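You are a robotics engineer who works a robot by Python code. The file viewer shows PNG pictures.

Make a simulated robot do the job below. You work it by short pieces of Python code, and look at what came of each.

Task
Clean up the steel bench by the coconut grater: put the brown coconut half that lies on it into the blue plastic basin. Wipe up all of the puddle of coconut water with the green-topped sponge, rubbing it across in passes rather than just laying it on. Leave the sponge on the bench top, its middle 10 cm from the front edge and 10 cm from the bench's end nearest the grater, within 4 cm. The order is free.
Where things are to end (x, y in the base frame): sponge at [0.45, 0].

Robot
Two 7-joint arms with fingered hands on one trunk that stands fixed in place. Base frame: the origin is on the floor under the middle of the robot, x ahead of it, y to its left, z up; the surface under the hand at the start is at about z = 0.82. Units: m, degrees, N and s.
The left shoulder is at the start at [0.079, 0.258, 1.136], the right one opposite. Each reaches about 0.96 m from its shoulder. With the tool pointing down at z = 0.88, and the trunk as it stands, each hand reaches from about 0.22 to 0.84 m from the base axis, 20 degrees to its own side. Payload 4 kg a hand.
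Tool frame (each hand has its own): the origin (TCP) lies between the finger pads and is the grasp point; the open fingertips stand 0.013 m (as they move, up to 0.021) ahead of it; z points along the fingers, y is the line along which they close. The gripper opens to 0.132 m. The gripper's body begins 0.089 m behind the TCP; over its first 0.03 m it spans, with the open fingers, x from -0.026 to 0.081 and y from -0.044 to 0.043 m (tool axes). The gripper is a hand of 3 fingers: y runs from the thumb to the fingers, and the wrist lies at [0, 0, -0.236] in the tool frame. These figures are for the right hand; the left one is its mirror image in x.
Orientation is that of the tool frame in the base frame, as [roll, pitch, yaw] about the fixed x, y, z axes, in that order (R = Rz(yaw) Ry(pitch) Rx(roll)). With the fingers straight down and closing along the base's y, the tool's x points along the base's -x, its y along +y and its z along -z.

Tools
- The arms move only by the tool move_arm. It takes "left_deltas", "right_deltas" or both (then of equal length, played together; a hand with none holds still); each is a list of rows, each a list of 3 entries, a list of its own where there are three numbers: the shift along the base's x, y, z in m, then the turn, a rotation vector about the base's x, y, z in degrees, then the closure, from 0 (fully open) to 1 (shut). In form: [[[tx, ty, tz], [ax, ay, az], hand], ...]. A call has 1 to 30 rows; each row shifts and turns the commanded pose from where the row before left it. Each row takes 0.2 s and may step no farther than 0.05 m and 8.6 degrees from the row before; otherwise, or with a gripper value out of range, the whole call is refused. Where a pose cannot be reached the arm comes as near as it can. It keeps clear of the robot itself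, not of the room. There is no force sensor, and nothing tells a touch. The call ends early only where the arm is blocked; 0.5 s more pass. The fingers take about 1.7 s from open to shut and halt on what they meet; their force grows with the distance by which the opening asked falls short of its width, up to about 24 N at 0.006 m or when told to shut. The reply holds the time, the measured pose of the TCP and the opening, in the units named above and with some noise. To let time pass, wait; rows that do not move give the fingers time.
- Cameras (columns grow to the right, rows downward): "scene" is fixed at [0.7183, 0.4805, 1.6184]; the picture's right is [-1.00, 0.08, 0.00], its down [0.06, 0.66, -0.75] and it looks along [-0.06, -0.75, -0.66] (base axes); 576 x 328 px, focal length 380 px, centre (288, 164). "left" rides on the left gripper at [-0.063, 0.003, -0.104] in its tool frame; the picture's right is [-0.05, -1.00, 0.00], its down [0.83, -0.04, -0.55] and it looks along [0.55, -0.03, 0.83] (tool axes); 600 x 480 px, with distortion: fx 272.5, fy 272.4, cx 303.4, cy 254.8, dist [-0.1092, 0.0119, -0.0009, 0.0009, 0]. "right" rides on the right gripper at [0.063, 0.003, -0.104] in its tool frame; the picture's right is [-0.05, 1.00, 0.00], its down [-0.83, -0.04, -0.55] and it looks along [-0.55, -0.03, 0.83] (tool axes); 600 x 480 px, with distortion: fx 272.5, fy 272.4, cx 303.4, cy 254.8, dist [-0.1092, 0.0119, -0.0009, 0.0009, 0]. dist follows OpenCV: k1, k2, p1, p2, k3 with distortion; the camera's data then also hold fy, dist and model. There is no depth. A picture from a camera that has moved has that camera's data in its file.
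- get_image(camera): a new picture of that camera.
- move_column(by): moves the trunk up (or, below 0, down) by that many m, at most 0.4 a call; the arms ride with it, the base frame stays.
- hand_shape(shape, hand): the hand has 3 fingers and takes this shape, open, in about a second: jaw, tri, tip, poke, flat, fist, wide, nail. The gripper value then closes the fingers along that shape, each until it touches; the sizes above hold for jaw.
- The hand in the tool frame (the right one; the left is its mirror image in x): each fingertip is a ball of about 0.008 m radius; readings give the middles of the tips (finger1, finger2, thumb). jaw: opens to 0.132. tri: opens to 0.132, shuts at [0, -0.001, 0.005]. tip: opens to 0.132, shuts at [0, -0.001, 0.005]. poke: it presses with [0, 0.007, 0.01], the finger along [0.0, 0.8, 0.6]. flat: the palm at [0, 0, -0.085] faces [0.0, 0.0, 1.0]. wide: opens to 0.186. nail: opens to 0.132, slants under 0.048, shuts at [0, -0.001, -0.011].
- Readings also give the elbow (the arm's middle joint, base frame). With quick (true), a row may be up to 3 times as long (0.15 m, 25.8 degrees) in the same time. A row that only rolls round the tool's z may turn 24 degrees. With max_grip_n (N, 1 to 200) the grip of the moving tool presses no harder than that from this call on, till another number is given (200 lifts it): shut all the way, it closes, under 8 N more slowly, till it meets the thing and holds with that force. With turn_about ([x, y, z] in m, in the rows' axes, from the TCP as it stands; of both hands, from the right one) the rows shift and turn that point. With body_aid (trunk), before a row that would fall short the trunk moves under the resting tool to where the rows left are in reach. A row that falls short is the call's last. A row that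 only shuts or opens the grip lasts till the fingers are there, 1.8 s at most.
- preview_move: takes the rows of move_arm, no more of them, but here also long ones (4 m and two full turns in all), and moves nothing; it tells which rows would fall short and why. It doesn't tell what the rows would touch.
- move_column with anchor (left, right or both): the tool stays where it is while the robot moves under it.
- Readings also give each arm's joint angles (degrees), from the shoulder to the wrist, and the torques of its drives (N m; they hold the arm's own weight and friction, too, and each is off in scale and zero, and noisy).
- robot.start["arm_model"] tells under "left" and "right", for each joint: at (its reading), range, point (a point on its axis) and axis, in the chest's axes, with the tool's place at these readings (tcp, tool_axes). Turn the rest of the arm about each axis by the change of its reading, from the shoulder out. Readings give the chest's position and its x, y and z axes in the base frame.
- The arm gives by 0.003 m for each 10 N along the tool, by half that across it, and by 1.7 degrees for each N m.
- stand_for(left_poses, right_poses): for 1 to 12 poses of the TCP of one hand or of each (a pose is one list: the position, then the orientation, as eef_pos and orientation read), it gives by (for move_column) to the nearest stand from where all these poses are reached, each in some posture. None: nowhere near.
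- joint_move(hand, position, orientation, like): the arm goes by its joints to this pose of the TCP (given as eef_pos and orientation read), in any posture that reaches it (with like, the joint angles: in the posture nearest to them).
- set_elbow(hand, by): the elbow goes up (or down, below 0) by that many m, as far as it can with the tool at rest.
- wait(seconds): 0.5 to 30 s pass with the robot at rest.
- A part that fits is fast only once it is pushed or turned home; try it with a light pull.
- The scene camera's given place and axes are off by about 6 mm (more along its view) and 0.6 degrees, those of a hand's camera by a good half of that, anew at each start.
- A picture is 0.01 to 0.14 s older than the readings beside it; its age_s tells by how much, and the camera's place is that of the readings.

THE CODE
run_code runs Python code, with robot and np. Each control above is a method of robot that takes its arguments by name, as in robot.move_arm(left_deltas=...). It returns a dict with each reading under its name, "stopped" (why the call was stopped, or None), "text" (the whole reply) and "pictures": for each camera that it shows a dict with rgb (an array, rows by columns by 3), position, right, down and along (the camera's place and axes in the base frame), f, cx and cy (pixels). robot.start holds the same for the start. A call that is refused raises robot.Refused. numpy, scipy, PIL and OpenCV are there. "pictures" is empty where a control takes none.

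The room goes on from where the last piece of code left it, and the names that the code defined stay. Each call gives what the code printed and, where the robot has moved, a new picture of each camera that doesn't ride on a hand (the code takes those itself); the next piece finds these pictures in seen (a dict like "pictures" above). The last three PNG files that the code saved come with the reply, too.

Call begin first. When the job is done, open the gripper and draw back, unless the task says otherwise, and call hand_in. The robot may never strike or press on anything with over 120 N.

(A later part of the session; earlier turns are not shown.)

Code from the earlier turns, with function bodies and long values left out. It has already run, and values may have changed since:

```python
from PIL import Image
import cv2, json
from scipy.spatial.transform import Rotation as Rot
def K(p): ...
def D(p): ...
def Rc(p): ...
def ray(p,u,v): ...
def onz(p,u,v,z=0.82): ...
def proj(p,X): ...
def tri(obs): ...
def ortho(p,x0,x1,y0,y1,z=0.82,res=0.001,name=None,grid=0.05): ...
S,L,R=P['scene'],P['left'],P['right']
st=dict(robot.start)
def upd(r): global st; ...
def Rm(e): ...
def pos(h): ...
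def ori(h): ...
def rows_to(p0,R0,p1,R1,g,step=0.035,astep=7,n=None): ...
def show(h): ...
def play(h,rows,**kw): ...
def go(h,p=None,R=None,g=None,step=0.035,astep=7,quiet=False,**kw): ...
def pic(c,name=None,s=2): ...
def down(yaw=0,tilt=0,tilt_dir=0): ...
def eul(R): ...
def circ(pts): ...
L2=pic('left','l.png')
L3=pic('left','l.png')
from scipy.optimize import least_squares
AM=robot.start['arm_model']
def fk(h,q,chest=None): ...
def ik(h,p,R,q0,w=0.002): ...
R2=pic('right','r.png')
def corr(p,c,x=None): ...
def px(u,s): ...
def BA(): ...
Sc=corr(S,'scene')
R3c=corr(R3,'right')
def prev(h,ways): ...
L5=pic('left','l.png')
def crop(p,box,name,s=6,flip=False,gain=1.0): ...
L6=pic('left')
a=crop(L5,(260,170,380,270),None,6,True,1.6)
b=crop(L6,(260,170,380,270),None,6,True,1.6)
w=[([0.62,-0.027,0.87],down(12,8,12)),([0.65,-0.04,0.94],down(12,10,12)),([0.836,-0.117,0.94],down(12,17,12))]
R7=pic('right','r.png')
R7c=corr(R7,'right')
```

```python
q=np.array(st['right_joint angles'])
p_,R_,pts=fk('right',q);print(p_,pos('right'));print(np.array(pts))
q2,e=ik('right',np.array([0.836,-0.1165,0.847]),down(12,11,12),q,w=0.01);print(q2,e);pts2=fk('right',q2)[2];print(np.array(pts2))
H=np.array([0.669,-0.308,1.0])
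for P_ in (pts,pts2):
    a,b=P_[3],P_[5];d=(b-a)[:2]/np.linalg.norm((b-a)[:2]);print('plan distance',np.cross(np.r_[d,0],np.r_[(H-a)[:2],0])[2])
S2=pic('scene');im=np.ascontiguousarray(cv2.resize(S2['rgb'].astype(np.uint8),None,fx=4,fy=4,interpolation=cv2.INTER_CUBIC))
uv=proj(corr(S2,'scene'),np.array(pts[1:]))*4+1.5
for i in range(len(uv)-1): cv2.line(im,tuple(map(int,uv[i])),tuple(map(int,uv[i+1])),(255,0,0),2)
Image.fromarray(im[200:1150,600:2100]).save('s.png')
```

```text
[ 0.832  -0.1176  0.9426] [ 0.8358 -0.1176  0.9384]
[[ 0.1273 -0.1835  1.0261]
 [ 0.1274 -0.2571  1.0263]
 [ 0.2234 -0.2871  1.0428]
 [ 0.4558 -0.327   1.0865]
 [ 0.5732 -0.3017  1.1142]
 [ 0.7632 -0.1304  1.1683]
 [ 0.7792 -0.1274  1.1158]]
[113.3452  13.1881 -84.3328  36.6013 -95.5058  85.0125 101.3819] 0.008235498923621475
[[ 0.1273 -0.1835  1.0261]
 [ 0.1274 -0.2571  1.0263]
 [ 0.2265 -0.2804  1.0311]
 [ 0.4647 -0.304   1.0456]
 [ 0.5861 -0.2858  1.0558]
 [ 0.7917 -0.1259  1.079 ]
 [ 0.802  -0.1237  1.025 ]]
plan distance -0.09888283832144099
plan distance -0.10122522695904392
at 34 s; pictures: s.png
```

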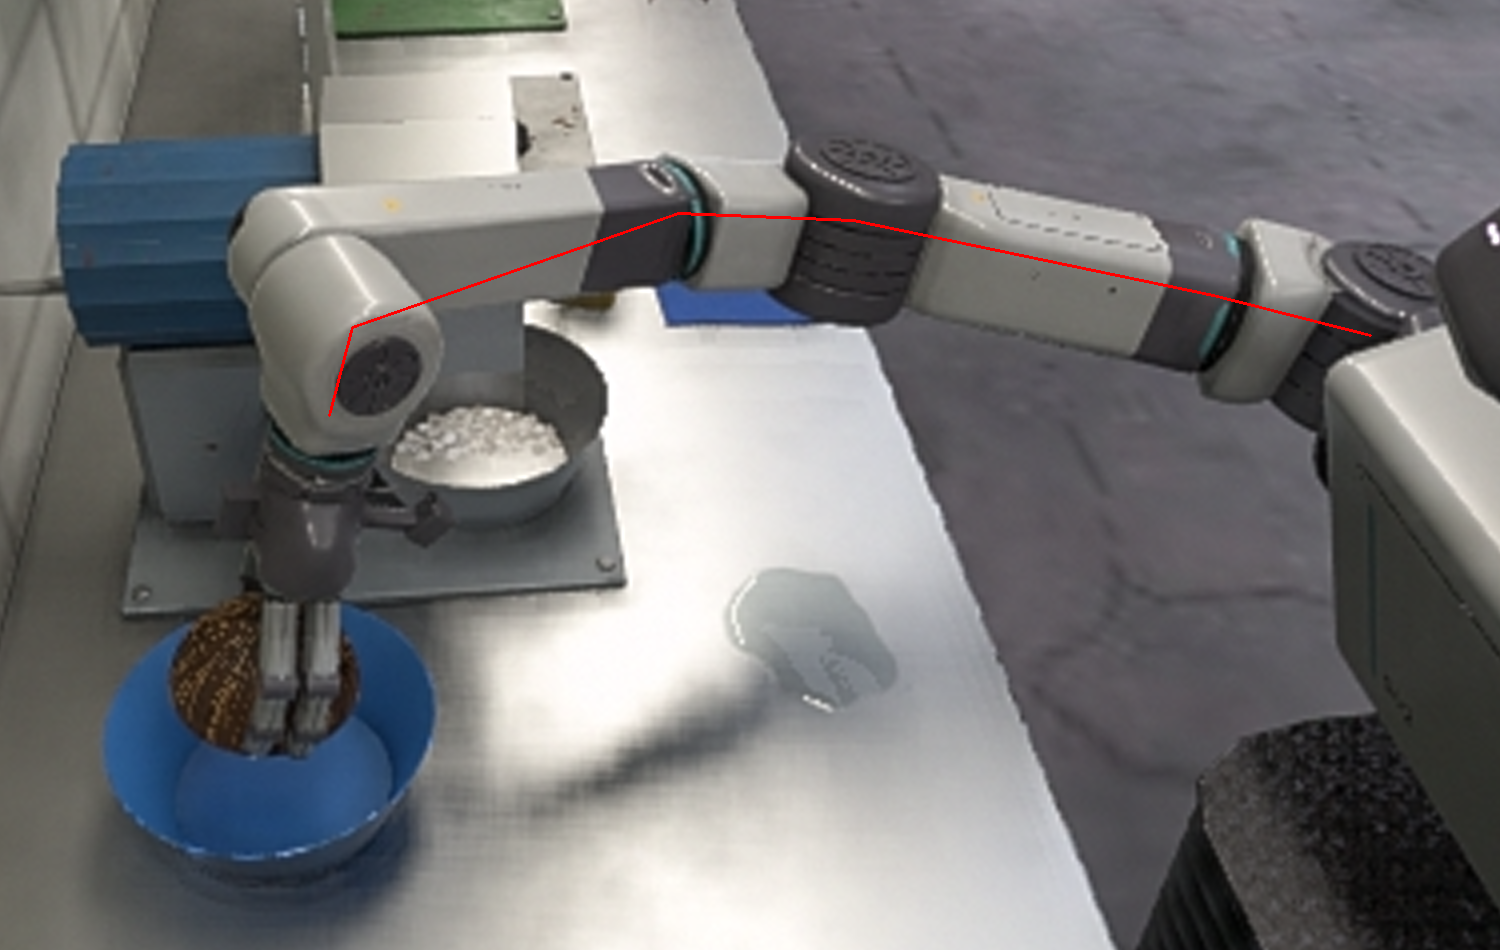

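```python
def axes(h,q):
    m=AM[h];T=np.eye(3);out=[];C=np.array(st['chest axes']).T
    for i in range(7):
        a=np.array(m['axis'][i]);a/=np.linalg.norm(a);out.append(C@T@a)
        T=T@Rot.from_rotvec(a*np.radians(q[i]-m['at'][i])).as_matrix()
    return np.array(out)
A=axes('right',q);print(A)
t=(pts[5]-pts[4])@A[4];E=pts[4]+A[4]*t;print('forearm end',E,'offset',np.linalg.norm(pts[5]-E))
uv=proj(corr(S2,'scene'),np.array([pts[4],E,pts[5]+A[5]*0.1,pts[5]-A[5]*0.1]))*4+1.5
cv2.line(im,tuple(map(int,uv[0])),tuple(map(int,uv[1])),(0,255,0),2);cv2.line(im,tuple(map(int,uv[2])),tuple(map(int,uv[3])),(0,0,255),2)
Image.fromarray(im[200:1150,600:2100]).save('s.png')
def clear(q):
    pts=fk('right',q)[2];A=axes('right',q);t=(pts[5]-pts[4])@A[4];E=pts[4]+A[4]*t
    seg=pts[4]+np.linspace(0,1,30)[:,None]*(E-pts[4])
    lo_,hi_=np.array([0.665,-0.52,0.99]),np.array([0.82,-0.305,1.09])
    return np.linalg.norm(seg-np.clip(seg,lo_,hi_),axis=1).min(),pts[3]
for tl in [8,11,15]:
  for q3 in [-140,-125,-110,-85,-60,-45]:
    def f(x):
        qq=np.r_[x[:2],q3,x[2:]];pp,RR,_=fk('right',qq);return np.r_[(pp-[0.836,-0.1165,0.847])*100,(RR*down(12,tl,12).inv()).as_rotvec()*20]
    s=least_squares(f,np.r_[q2[:2],q2[3:]]);qq=np.r_[s.x[:2],q3,s.x[2:]];print(tl,np.round(qq),clear(qq))
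```

```text
[[ 0.0002 -1.      0.0026]
 [ 0.168  -0.0025 -0.9858]
 [ 0.9423 -0.2933  0.1614]
 [-0.2035 -0.1189  0.9718]
 [ 0.8634  0.4463  0.2354]
 [-0.4397  0.8943 -0.0832]
 [ 0.291   0.0543 -0.9552]]
forearm end [ 0.7918 -0.1887  1.1738] offset 0.0651852559046221
8 [ 129.    5. -140.   33.  -40.   74.   94.] (np.float64(0.07327568426974594), array([ 0.4583, -0.2689,  1.1079]))
8 [ 125.    8. -125.   31.  -55.   78.   96.] (np.float64(0.06488539193544011), array([ 0.4617, -0.2764,  1.0908]))
8 [ 121.    9. -110.   30.  -70.   82.   97.] (np.float64(0.06023560145632353), array([ 0.4642, -0.2805,  1.0745]))
8 [114.   9. -85.  30. -94.  88.  98.] (np.float64(0.05795637518246492), array([ 0.4668, -0.2821,  1.0485]))
8 [ 107.    8.  -60.   31. -118.   94.   97.] (np.float64(0.061629829135874246), array([ 0.4678, -0.2779,  1.0219]))
8 [ 103.    6.  -45.   32. -133.   97.   95.] (np.float64(0.06714191869492012), array([ 0.4675, -0.2717,  1.0048]))
11 [ 131.    8. -140.   40.  -42.   69.   96.] (np.float64(0.06935148613769693), array([ 0.4535, -0.2833,  1.1227]))
11 [ 127.   11. -125.   38.  -57.   73.   99.] (np.float64(0.05832727003313416), array([ 0.4579, -0.2944,  1.1019]))
11 [ 122.   12. -110.   37.  -71.   78.  101.] (np.float64(0.05208400205708207), array([ 0.4612, -0.301 ,  1.0811]))
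11 [114.  13. -85.  37. -95.  85. 101.] (np.float64(0.049154618450989125), array([ 0.4646, -0.3039,  1.0465]))
11 [ 105.   11.  -60.   38. -118.   92.  100.] (np.float64(0.05356774096947684), array([ 0.4658, -0.2973,  1.0114]))
11 [ 101.    9.  -45.   39. -133.   96.   98.] (np.float64(0.06043273013086903), array([ 0.4651, -0.2878,  0.9899]))
15 [ 134.   11. -140.   47.  -44.   62.   99.] (np.float64(0.06581937417885589), array([ 0.4471, -0.2992,  1.1376]))
15 [ 129.   14. -125.   46.  -59.   67.  103.] (np.float64(0.052822940556281575), array([ 0.4524, -0.314 ,  1.1128]))
15 [ 123.   16. -110.   45.  -74.   73.  104.] (np.float64(0.044943797511478284), array([ 0.4564, -0.3231,  1.0874]))
15 [113.  17. -85.  44. -96.  81. 105.] (np.float64(0.0413897848851712), array([ 0.4606, -0.3275,  1.0441]))
15 [ 103.   15.  -60.   45. -119.   90.  103.] (np.float64(0.04627730931204169), array([ 0.4618, -0.3186,  1.0001]))
15 [  98.   12.  -45.   47. -133.   95.  100.] (np.float64(0.054122444775652735), array([ 0.4609, -0.3058,  0.9738]))
at 34 s; pictures: s.png
```

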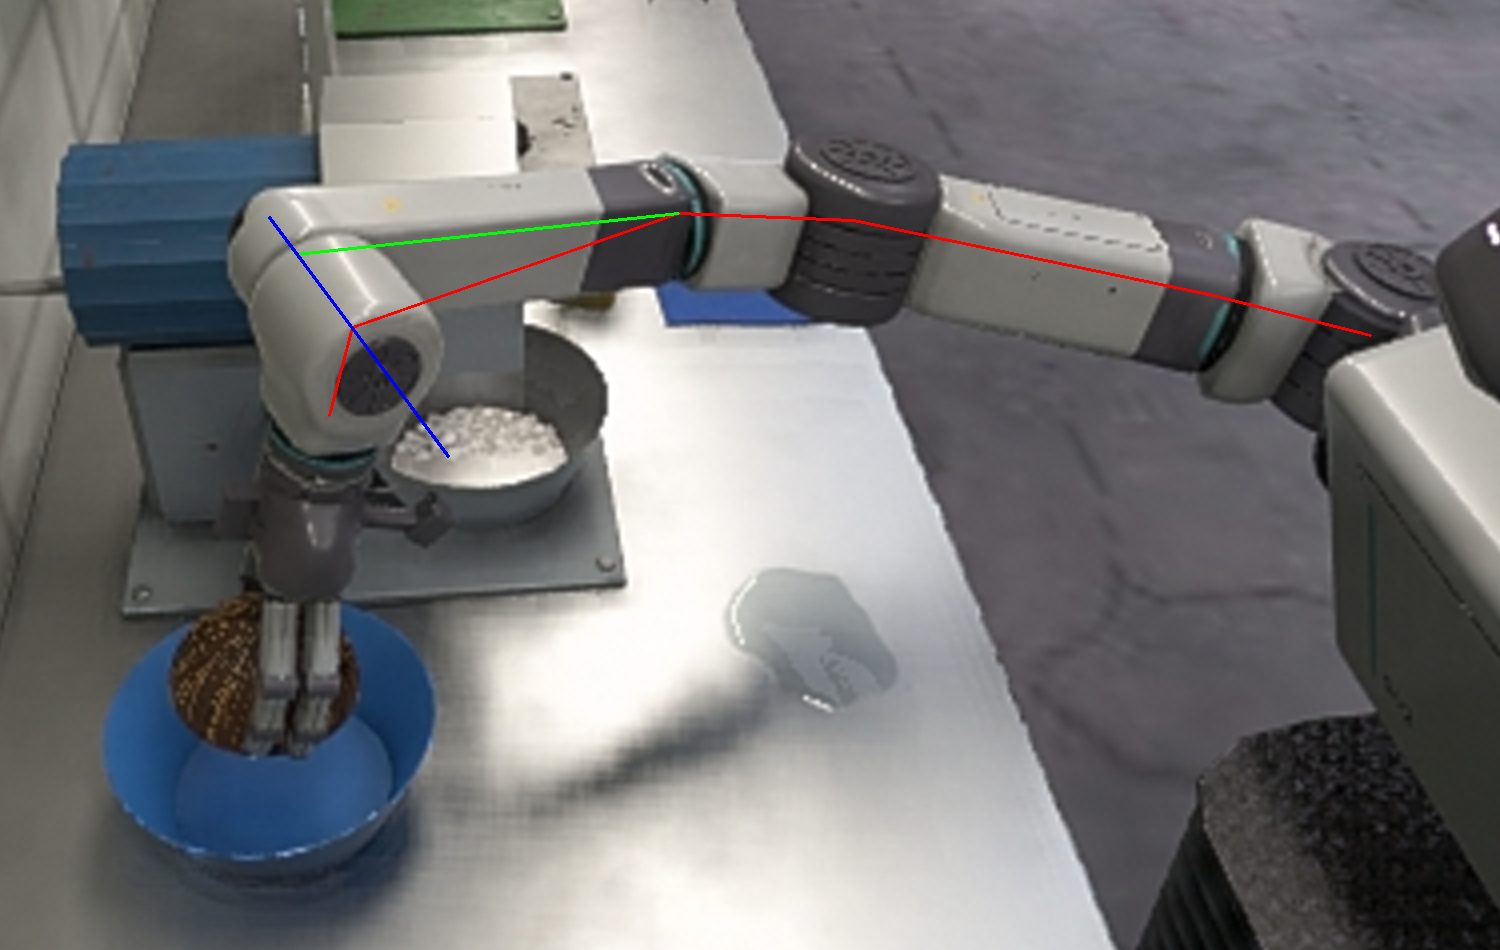

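```python
L3c=corr(L3,'left');L2c=corr(L2,'left');R2c=corr(R2,'right');R1c=corr(R,'right')
print(tri([(Sc,*px((842,428),3)),(L3c,*px((686,647),2)),(L2c,*px((720,670),2)),(R3c,*px((18,729),2))]))
print(tri([(Sc,*px((841,383),3)),(L3c,*px((688,705),2)),(L2c,*px((720,720),2))]))
def lean(fw,side,yaw=12):
    # side>0: wrist toward +y
    return Rot.from_rotvec(np.array([np.cos(np.radians(yaw)),np.sin(np.radians(yaw)),0])*-side,degrees=True)*down(yaw,fw,yaw)
print(lean(10,4).as_matrix()[:,2])
print(prev('right',[([0.836,-0.114,0.925],lean(12,4)),([0.836,-0.114,0.85],lean(9,4))]).split('\n')[0])
go('right',[0.836,-0.114,0.935],lean(13,4),step=0.01,astep=2)
r=upd(robot.set_elbow(hand='right',by=0.05));show('right');print(clear(np.array(st['right_joint angles'])))
qn=np.array(st['right_joint angles'])
for z in [0.91,0.88,0.85]:
    qn,e=ik('right',np.array([0.836,-0.114,z]),lean(9,4),qn,w=0.01);print(z,np.round(qn),e,clear(qn))
```

```text
(array([ 0.6596, -0.3055,  0.9961]), [array([ 3.7, -0.1]), array([9.7, 2.3]), array([-3.7, -0.9]), array([-4.9, -4.7])])
(array([ 0.6572, -0.2972,  1.0551]), [array([ 5. , -1.6]), array([ 7.7, -1. ]), array([-2.4,  0.1])])
[ 0.1841 -0.0311 -0.9824]
every row is in reach
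right pos [ 0.8353 -0.115   0.9362] ori [-175.9, 13.0, -167.0] gap 0.0923 stopped None 
  q [121.5, 11.9, -84.5, 36.6, -96.6, 91.0, 101.9] elbow [0.4566, -0.2978, 1.093] 
  tau [29.66, 2.12, 7.45, -1.36, 1.03, -0.25, 0.0]
right pos [ 0.8373 -0.1153  0.9371] ori [-175.8, 13.0, -167.1] gap 0.092 stopped None 
  q [133.6, 9.2, -123.7, 37.4, -59.3, 79.3, 99.8] elbow [0.4414, -0.2864, 1.1503] 
  tau [26.09, 0.97, 5.98, -6.19, 0.97, -0.22, -0.04]
(np.float64(0.11176888297851872), array([ 0.4464, -0.2843,  1.1475]))
0.91 [ 129.    5. -124.   29.  -58.   83.   97.] 0.014954752532855338 (np.float64(0.09830882976529522), array([ 0.4563, -0.262 ,  1.1205]))
0.88 [ 127.    6. -125.   32.  -59.   80.   98.] 0.004254242231464491 (np.float64(0.08607388353953728), array([ 0.4586, -0.2678,  1.111 ]))
0.85 [ 125.    7. -125.   33.  -59.   77.   99.] 0.0030592780540145167 (np.float64(0.07786073442766907), array([ 0.461 , -0.2716,  1.1001]))
at 37 s; pictures: scene
```

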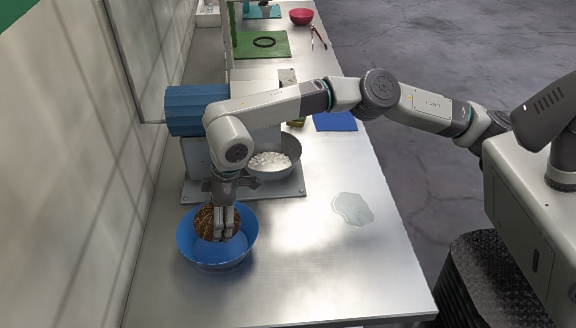

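```python
go('right',[0.836,-0.1145,0.885],lean(10,4),step=0.008,astep=2);print(clear(np.array(st['right_joint angles'])))
if clear(np.array(st['right_joint angles']))[0]>0.075:
    go('right',[0.836,-0.1145,0.860],lean(9,4),step=0.006,astep=2);print(clear(np.array(st['right_joint angles'])))
R8=pic('right','r.png');S3=pic('scene');crop(S3,(140,60,420,300),'s.png',5)
```

```text
right pos [ 0.8345 -0.1138  0.884 ] ori [-176.2, 10.1, -167.1] gap 0.092 stopped None 
  q [129.1, 8.8, -124.0, 36.9, -59.8, 78.2, 99.8] elbow [0.4519, -0.2814, 1.1225] 
  tau [29.72, 1.8, 6.28, -6.94, 0.99, -0.23, 0.06]
(np.float64(0.08731952192315663), array([ 0.4523, -0.2804,  1.1223]))
right pos [ 0.8356 -0.1159  0.8598] ori [-175.8, 8.6, -167.5] gap 0.0919 stopped None 
  q [126.5, 7.4, -124.4, 33.9, -59.9, 78.5, 99.1] elbow [0.454, -0.2748, 1.1087] 
  tau [30.4, 1.83, 6.0, -6.33, 0.89, -0.31, 0.09]
(np.float64(0.08180374364320186), array([ 0.457 , -0.2723,  1.1071]))
at 40 s; pictures: scene, r.png, s.png
```

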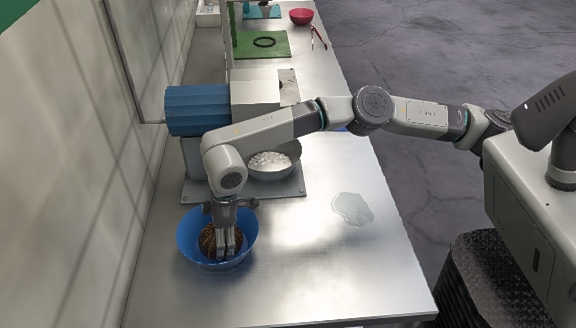

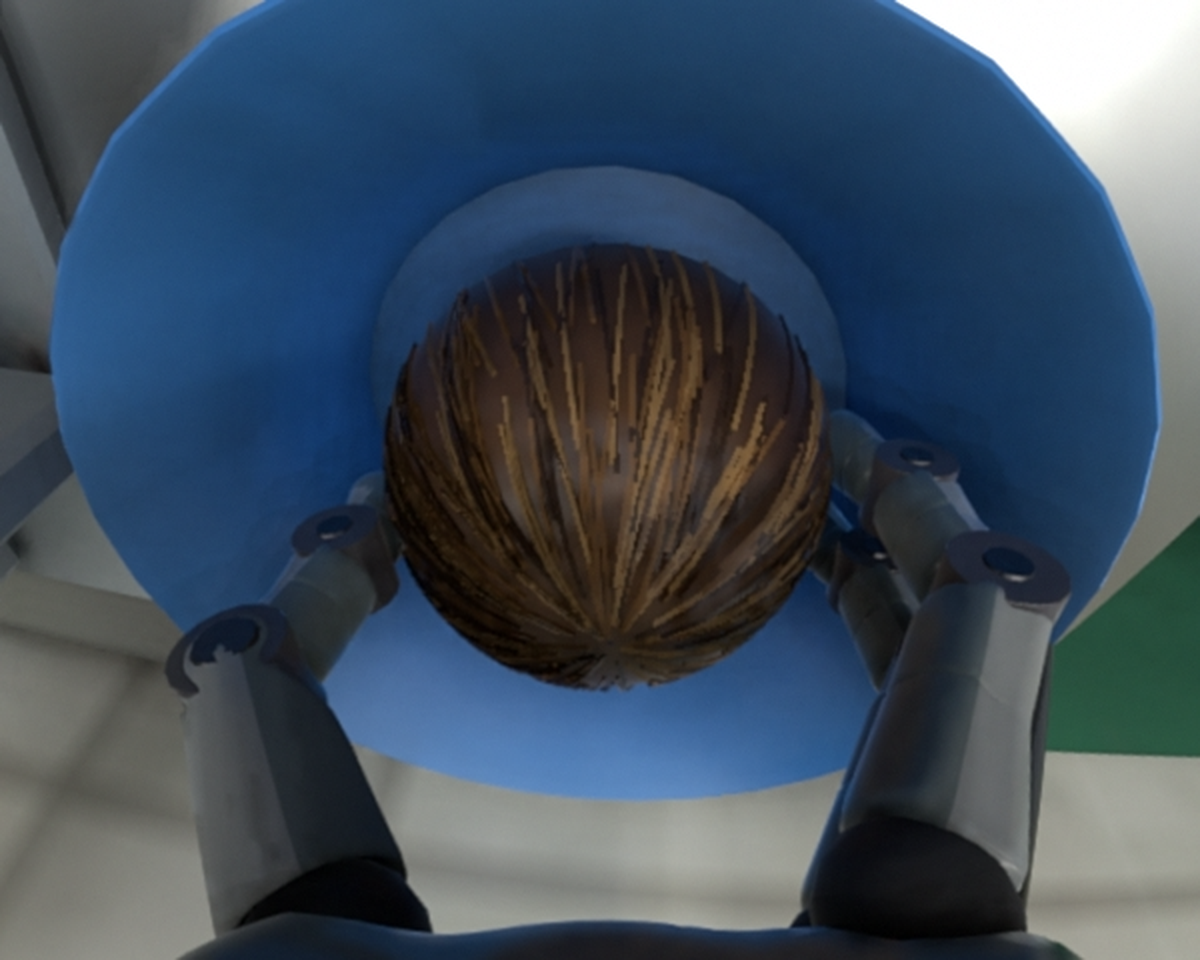

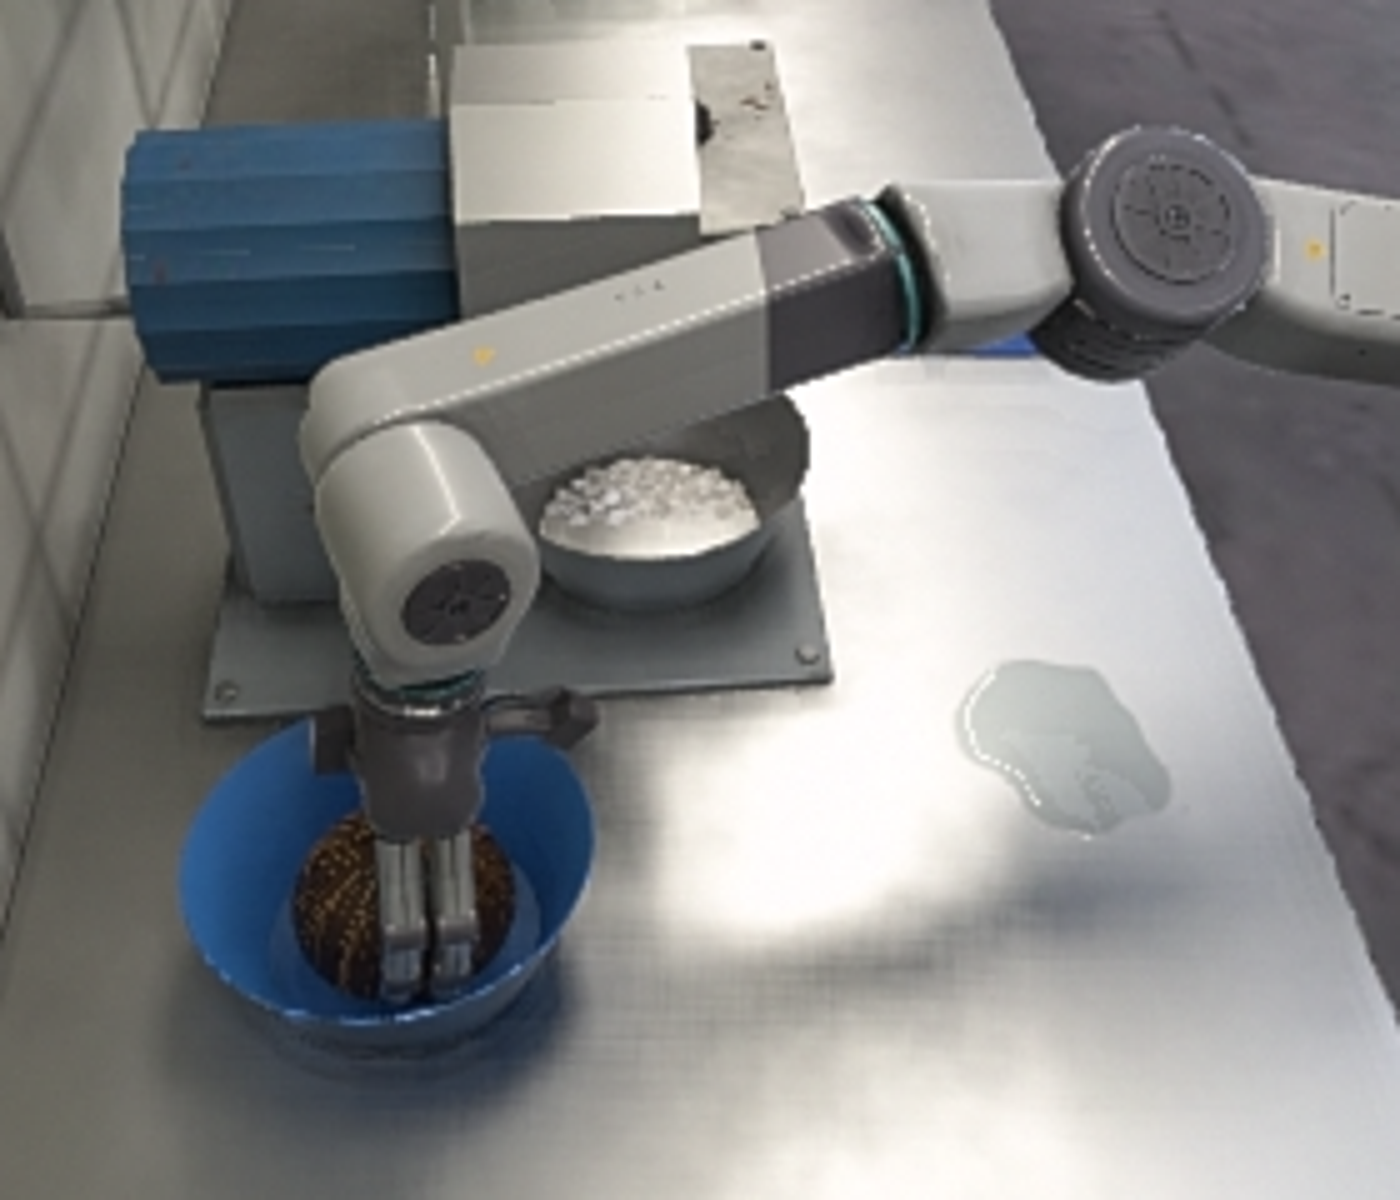

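```python
go('right',[0.8355,-0.1155,0.8465],lean(8.5,2.5),step=0.004,astep=1);print(clear(np.array(st['right_joint angles'])))
play('right',[[[0,0,0],[0,0,0],g] for g in [0.3,0.26,0.22,0.19,0.17,0.17,0.17]]);show('right');print(st['right_fingertips'])
R9=pic('right','r.png')
```

```text
right pos [ 0.8367 -0.1153  0.8474] ori [-177.5, 8.3, -167.8] gap 0.0919 stopped None 
  q [124.9, 7.7, -123.8, 33.2, -59.3, 77.8, 98.3] elbow [0.4556, -0.2774, 1.0987] 
  tau [29.76, 1.51, 6.28, -6.86, 1.14, -0.12, -0.03]
(np.float64(0.07447411287478838), array([ 0.4589, -0.2739,  1.0981]))
right pos [ 0.8366 -0.1155  0.8477] ori [-177.5, 8.4, -167.8] gap 0.1101 stopped None 
  q [124.9, 7.7, -123.8, 33.2, -59.3, 77.8, 98.3] elbow [0.456, -0.2773, 1.097] 
  tau [27.57, 1.28, 5.73, -5.49, 1.19, -0.08, 0.02]
[[0.0118, 0.0635, 0.0046], [-0.0123, 0.0628, 0.0052], [-0.0004, -0.0636, 0.0041]]
at 44 s; pictures: scene, r.png
```

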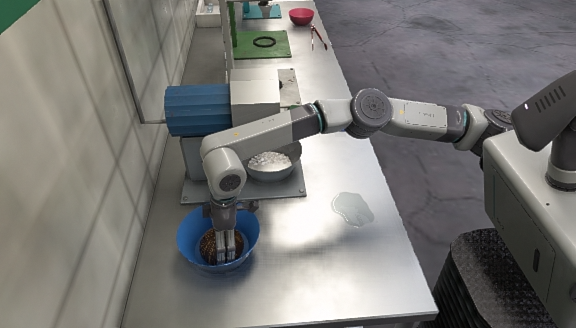

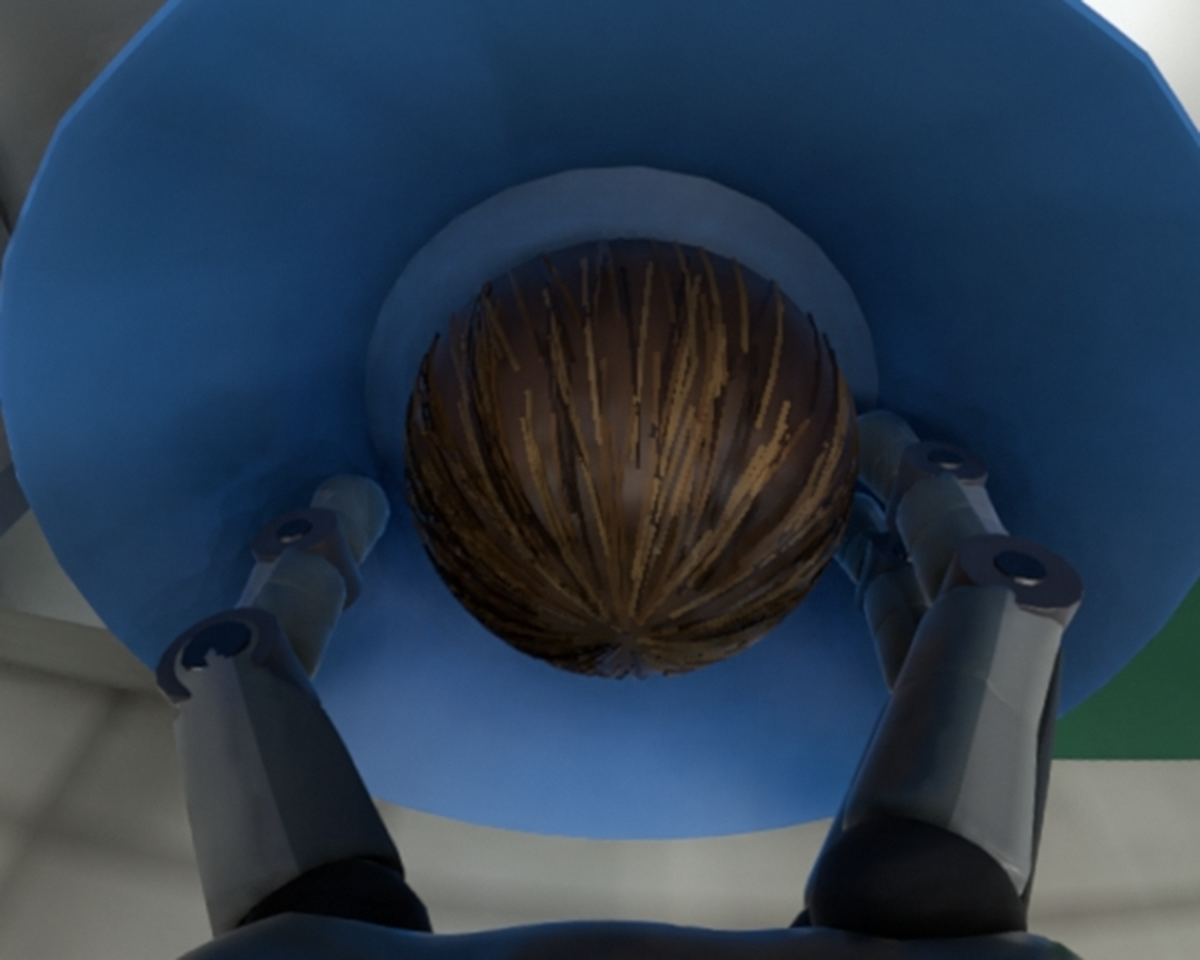

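```python
go('right',[0.836,-0.113,0.875],lean(9,3.5),step=0.006,astep=1,quiet=True)
go('right',[0.835,-0.112,0.96],lean(14,4),step=0.015,astep=2);print(clear(np.array(st['right_joint angles'])))
go('right',[0.78,-0.07,1.03],lean(14,3),step=0.02);print(clear(np.array(st['right_joint angles'])))
R10=pic('right','r.png')
qn=np.array(st['right_joint angles'])
for p_ in [[0.7,-0.07,1.05],[0.6,-0.09,1.05],[0.5,-0.15,1.05]]:
    qn,e=ik('right',np.array(p_),lean(10,0),qn,w=0.01);print(p_,np.round(qn),e,clear(qn))
```

```text
right pos [ 0.8336 -0.1133  0.9617] ori [-175.4, 14.3, -166.7] gap 0.1101 stopped None 
  q [134.8, 9.2, -121.5, 36.9, -61.2, 80.7, 99.8] elbow [0.4374, -0.2856, 1.1559] 
  tau [26.87, 1.79, 5.71, -5.94, 0.78, -0.2, 0.0]
(np.float64(0.12775034260901577), array([ 0.4405, -0.2817,  1.1556]))
right pos [ 0.7819 -0.071   1.028 ] ori [-177.0, 13.8, -167.6] gap 0.1101 stopped None 
  q [142.5, 10.2, -118.2, 45.3, -60.0, 85.6, 107.5] elbow [0.4166, -0.2897, 1.1978] 
  tau [25.55, 2.73, 6.85, -6.46, 0.75, -0.21, 0.1]
(np.float64(0.19136036749123878), array([ 0.4197, -0.2867,  1.1977]))
[0.7, -0.07, 1.05] [ 148.   19. -116.   62.  -57.   88.  116.] 0.011714084718430428 (np.float64(0.214519334566218), array([ 0.3937, -0.3353,  1.2231]))
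[0.6, -0.09, 1.05] [ 156.   31. -114.   87.  -58.   87.  127.] 0.014021015165403918 (np.float64(0.24369867578024773), array([ 0.3472, -0.4039,  1.2405]))
[0.5, -0.15, 1.05] [ 164.   47. -113.  108.  -59.   90.  133.] 0.010209597719167808 (np.float64(0.2729891392212987), array([ 0.2839, -0.4841,  1.2251]))
at 48 s; pictures: scene, r.png
```

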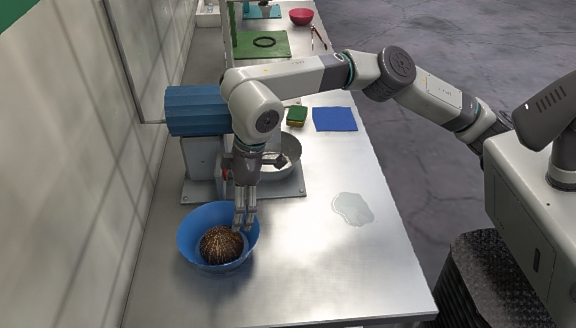

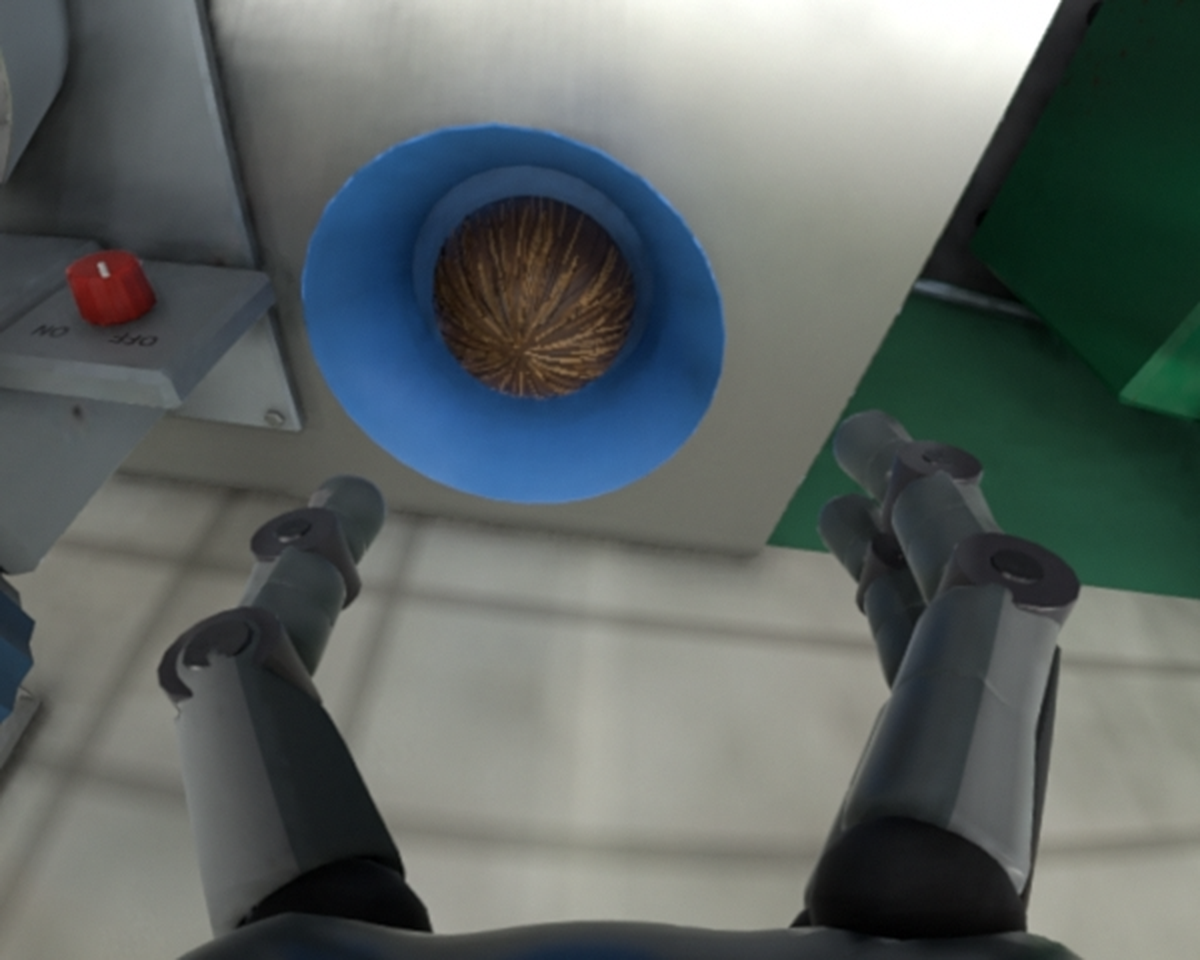

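```python
go('right',[0.62,-0.09,1.02],lean(8,0,20),g=0.17,quiet=True)
go('right',[0.50,-0.2,1.0],down(30,0),g=0.17)
r=upd(robot.move_column(by=0.08,anchor='both'));print(r['stopped'],st['chest position']);show('right');show('left')
print(prev('right',[([0.48,-0.45,1.0],down(30)),([0.50,-0.62,1.0],down(20))]))
```

```text
right pos [ 0.501  -0.1963  0.9981] ori [179.8, -0.1, -150.4] gap 0.1101 stopped None 
  q [153.0, 53.1, -109.4, 107.7, -61.8, 97.2, 112.4] elbow [0.2989, -0.5112, 1.1749] 
  tau [15.54, -3.66, 8.52, -5.57, 1.04, 0.09, 0.04]
None [0.0499, 0.0009, 1.1325]
right pos [ 0.5006 -0.1972  0.9972] ori [179.7, -0.2, -150.3] gap 0.1101 stopped None 
  q [139.7, 50.8, -118.3, 106.7, -68.0, 85.3, 109.6] elbow [0.2833, -0.5041, 1.2555] 
  tau [17.76, -2.2, 9.56, -3.94, 1.03, 0.15, 0.03]
left pos [0.5202 0.2418 0.9367] ori [179.6, -45.2, -89.7] gap 0.1319 stopped None 
  q [101.0, 77.8, -96.9, 103.2, -48.0, 66.1, 12.5] elbow [0.1862, 0.5827, 1.1173] 
  tau [15.79, 0.97, 10.09, 1.9, 0.53, -0.05, 0.12]
every row is in reach
right fingertips at the last pose, as now bent (base frame): [[0.468, -0.564, 0.996], [0.491, -0.556, 0.995], [0.523, -0.679, 0.997]]
at 53 s; pictures: scene
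```

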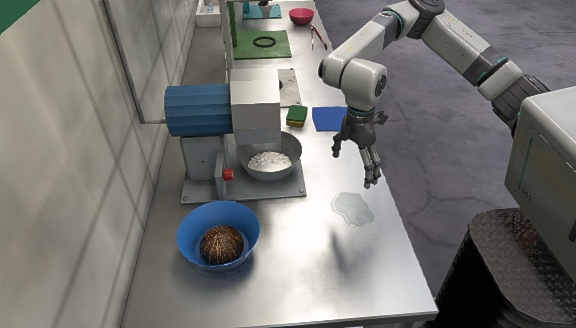

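```python
if not st['stopped']:
    go('right',[0.48,-0.45,1.0],down(20),g=0,quiet=True)
    go('right',[0.48,-0.62,1.0],down(0,0),g=0)
R11=pic('right','r.png');S4=pic('scene','s.png',3)
```

```text
right pos [ 0.4818 -0.6198  0.9975] ori [-179.8, 0.3, -179.7] gap 0.132 stopped None 
  q [142.7, 89.4, -113.9, 81.1, -92.3, 105.5, 81.1] elbow [0.1143, -0.5965, 1.1361] 
  tau [11.59, -10.58, 10.28, -0.53, 0.83, 0.04, 0.06]
at 58 s; pictures: scene, r.png, s.png
```

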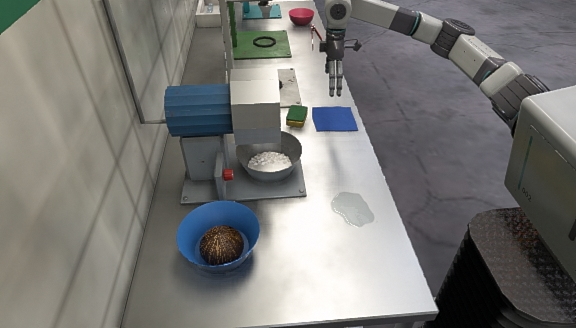

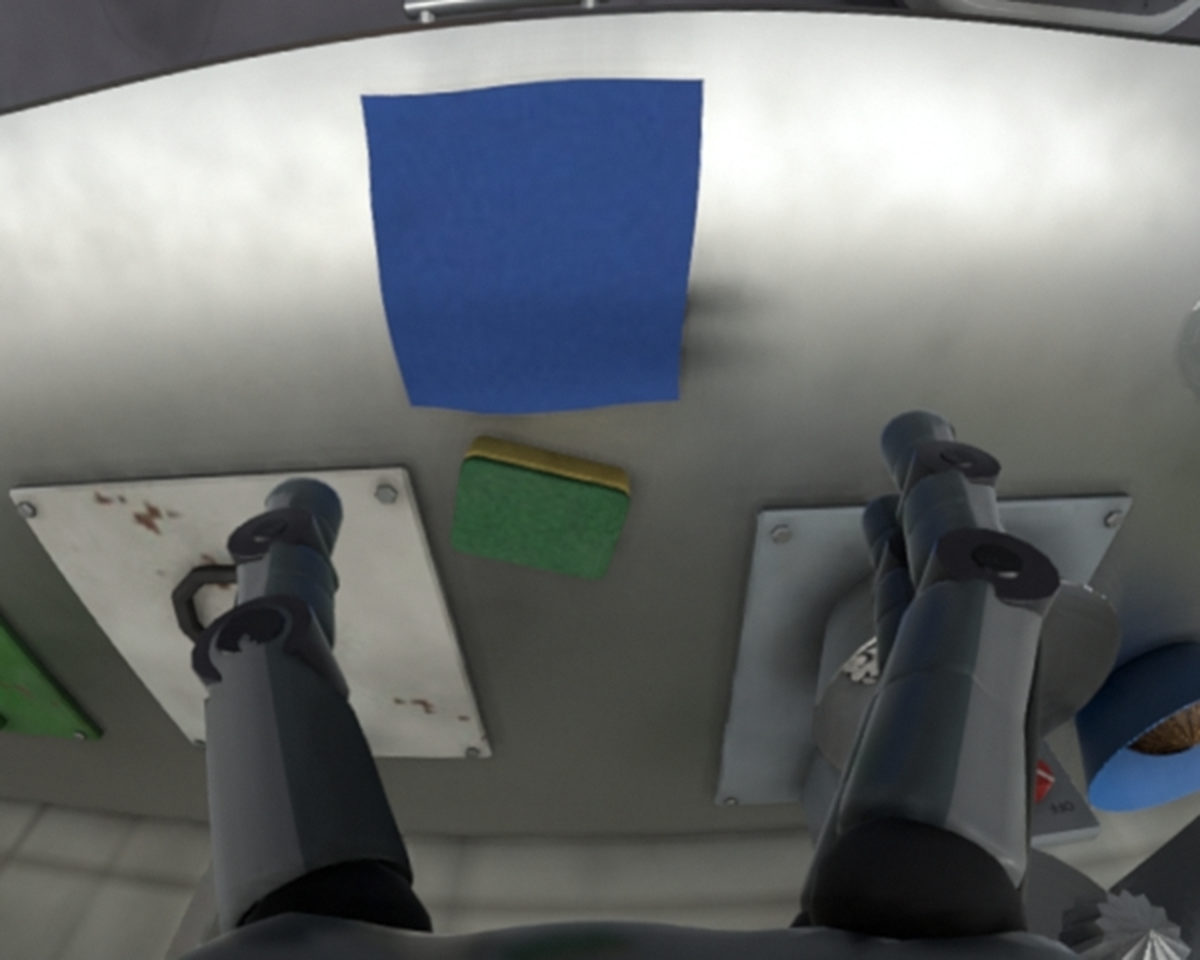

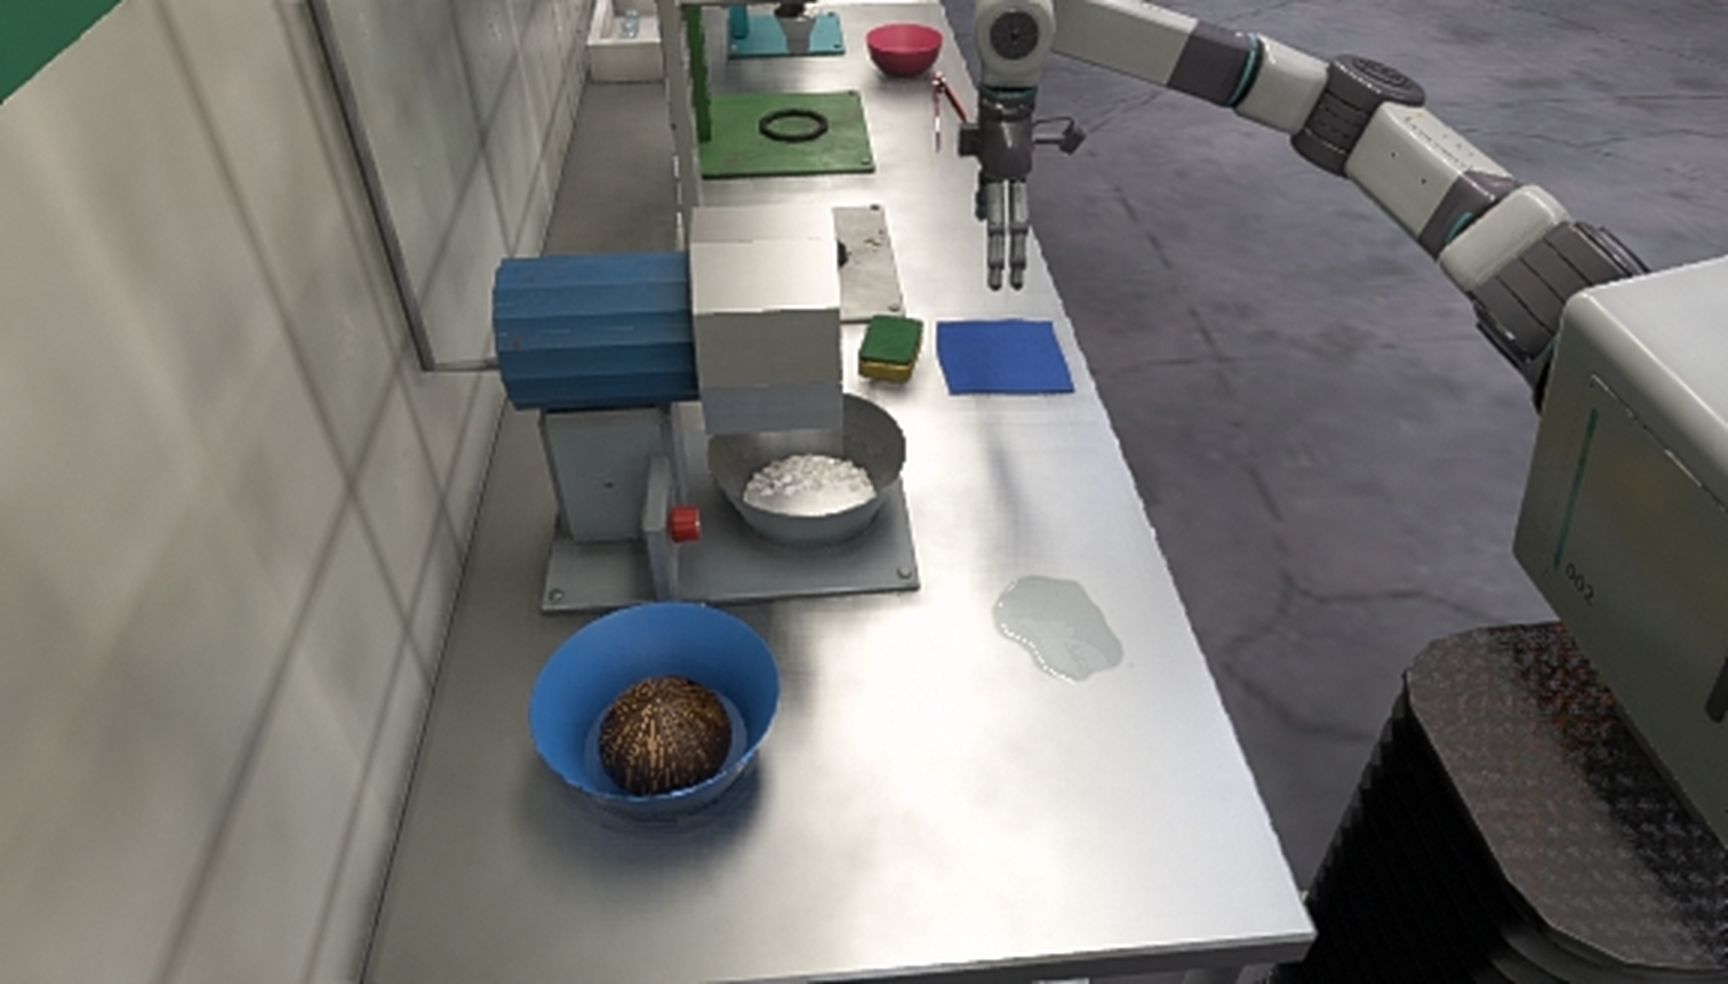

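```python
R11c=corr(R11,'right')
# top corners (intersections of the straight edges): near-left(+y), near-right(-y), far-right, far-left
c11=[(632,492),(462,454),(450,548),(602,582)]
c1=[(453,373),(342,347),(338,417),(443,440)]
c2=[(231,406),(119,386),(131,447),(243,468)]
cs=[(913,364),(925,319),(871,314),(860,358)]
C=[]
for a,b,c,d in zip(c11,c1,c2,cs):
    X,res=tri([(R11c,*px(a,2)),(R1c,*px(b,2)),(R2c,*px(c,2)),(Sc,*px(d,3))]);print(X,res);C.append(X)
C=np.array(C);print(C.mean(0),[np.linalg.norm(C[i]-C[(i+1)%4]) for i in range(4)])
d=(C[0]-C[1]+C[3]-C[2]);print('yaw',np.degrees(np.arctan2(d[1],d[0])))
for uv in [(648,840),(648,866),(748,866)]:
    d=ray(L2c,*px(uv,2));o=L2c['position'];print([o+d*(y-o[1])/d[1] for y in (-0.82,-0.88)])
ortho(R11c,0.5,0.7,-0.78,-0.56,z=C[:,2].mean(),res=0.00025,name='o.png',grid=0.02);
```

```text
[ 0.5703 -0.6059  0.846 ] [array([ 2.3, -0.7]), array([-0.6, -1. ]), array([-1.4,  0. ]), array([-0.9,  0.1])]
[ 0.5426 -0.6969  0.8461] [array([ 1.5, -0.6]), array([-0.5, -0.1]), array([-1.3,  0.3]), array([-0.2,  0.3])]
[ 0.6048 -0.7197  0.8456] [array([-1.3, -1. ]), array([-0.4, -0.4]), array([2.7, 1. ]), array([ 0.3, -0.5])]
[ 0.6316 -0.6255  0.8478] [array([ 2. , -2.1]), array([ 0.1, -1. ]), array([-0.9, -0.1]), array([-1.2, -0.7])]
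[ 0.5873 -0.662   0.8464] [np.float64(0.09514934066028265), np.float64(0.06628502138213917), np.float64(0.09795836532126463), np.float64(0.06438390486713885)]
yaw 73.59848472169232
[array([ 0.643 , -0.82  ,  1.1774]), array([ 0.6497, -0.88  ,  1.1779])]
[array([ 0.6431, -0.82  ,  1.2207]), array([ 0.6498, -0.88  ,  1.2235])]
[array([ 0.8257, -0.82  ,  1.2193]), array([ 0.8422, -0.88  ,  1.2221])]
at 58 s; pictures: o.png
```

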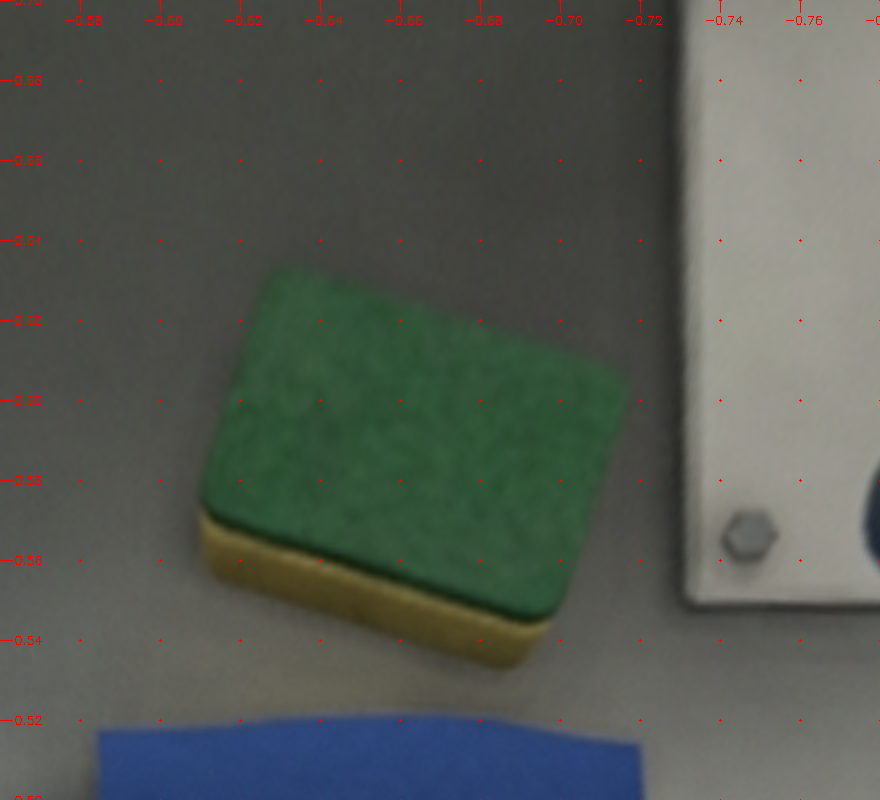

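```python
w=[([0.50,-0.62,0.90],down(73)),([0.588,-0.663,0.89],down(73)),([0.588,-0.663,0.843],down(73))]
t=prev('right',w);print(t)
if 'every row' in t:
    go('right',*w[0],g=0.25)
    go('right',*w[1],step=0.02)
    q=np.array(st['right_joint angles']);pts=fk('right',q)[2];A=axes('right',q);print('forearm end',pts[4]+A[4]*((pts[5]-pts[4])@A[4]))
R12=pic('right','r.png');S4=pic('scene');crop(S4,(200,0,440,160),'s.png',5)
```

```text
every row is in reach
right fingertips at the last pose, as now bent (base frame): [[0.514, -0.653, 0.839], [0.521, -0.63, 0.839], [0.66, -0.685, 0.84]]
right pos [ 0.5008 -0.6213  0.9012] ori [179.9, 0.0, -107.1] gap 0.0977 stopped None 
  q [129.2, 88.3, -115.0, 79.7, -89.5, 91.3, 8.3] elbow [0.1213, -0.5954, 1.129] 
  tau [12.34, -6.98, 10.54, -1.27, 0.89, 0.0, 0.04]
right pos [ 0.5885 -0.6622  0.8928] ori [-179.9, -0.2, -107.2] gap 0.0977 stopped None 
  q [123.9, 69.9, -122.3, 52.9, -77.0, 84.3, -2.5] elbow [0.2181, -0.5688, 1.1595] 
  tau [16.69, -5.25, 8.27, -2.62, 0.86, -0.02, -0.01]
forearm end [ 0.5619 -0.7208  1.1328]
at 62 s; pictures: scene, r.png, s.png
```

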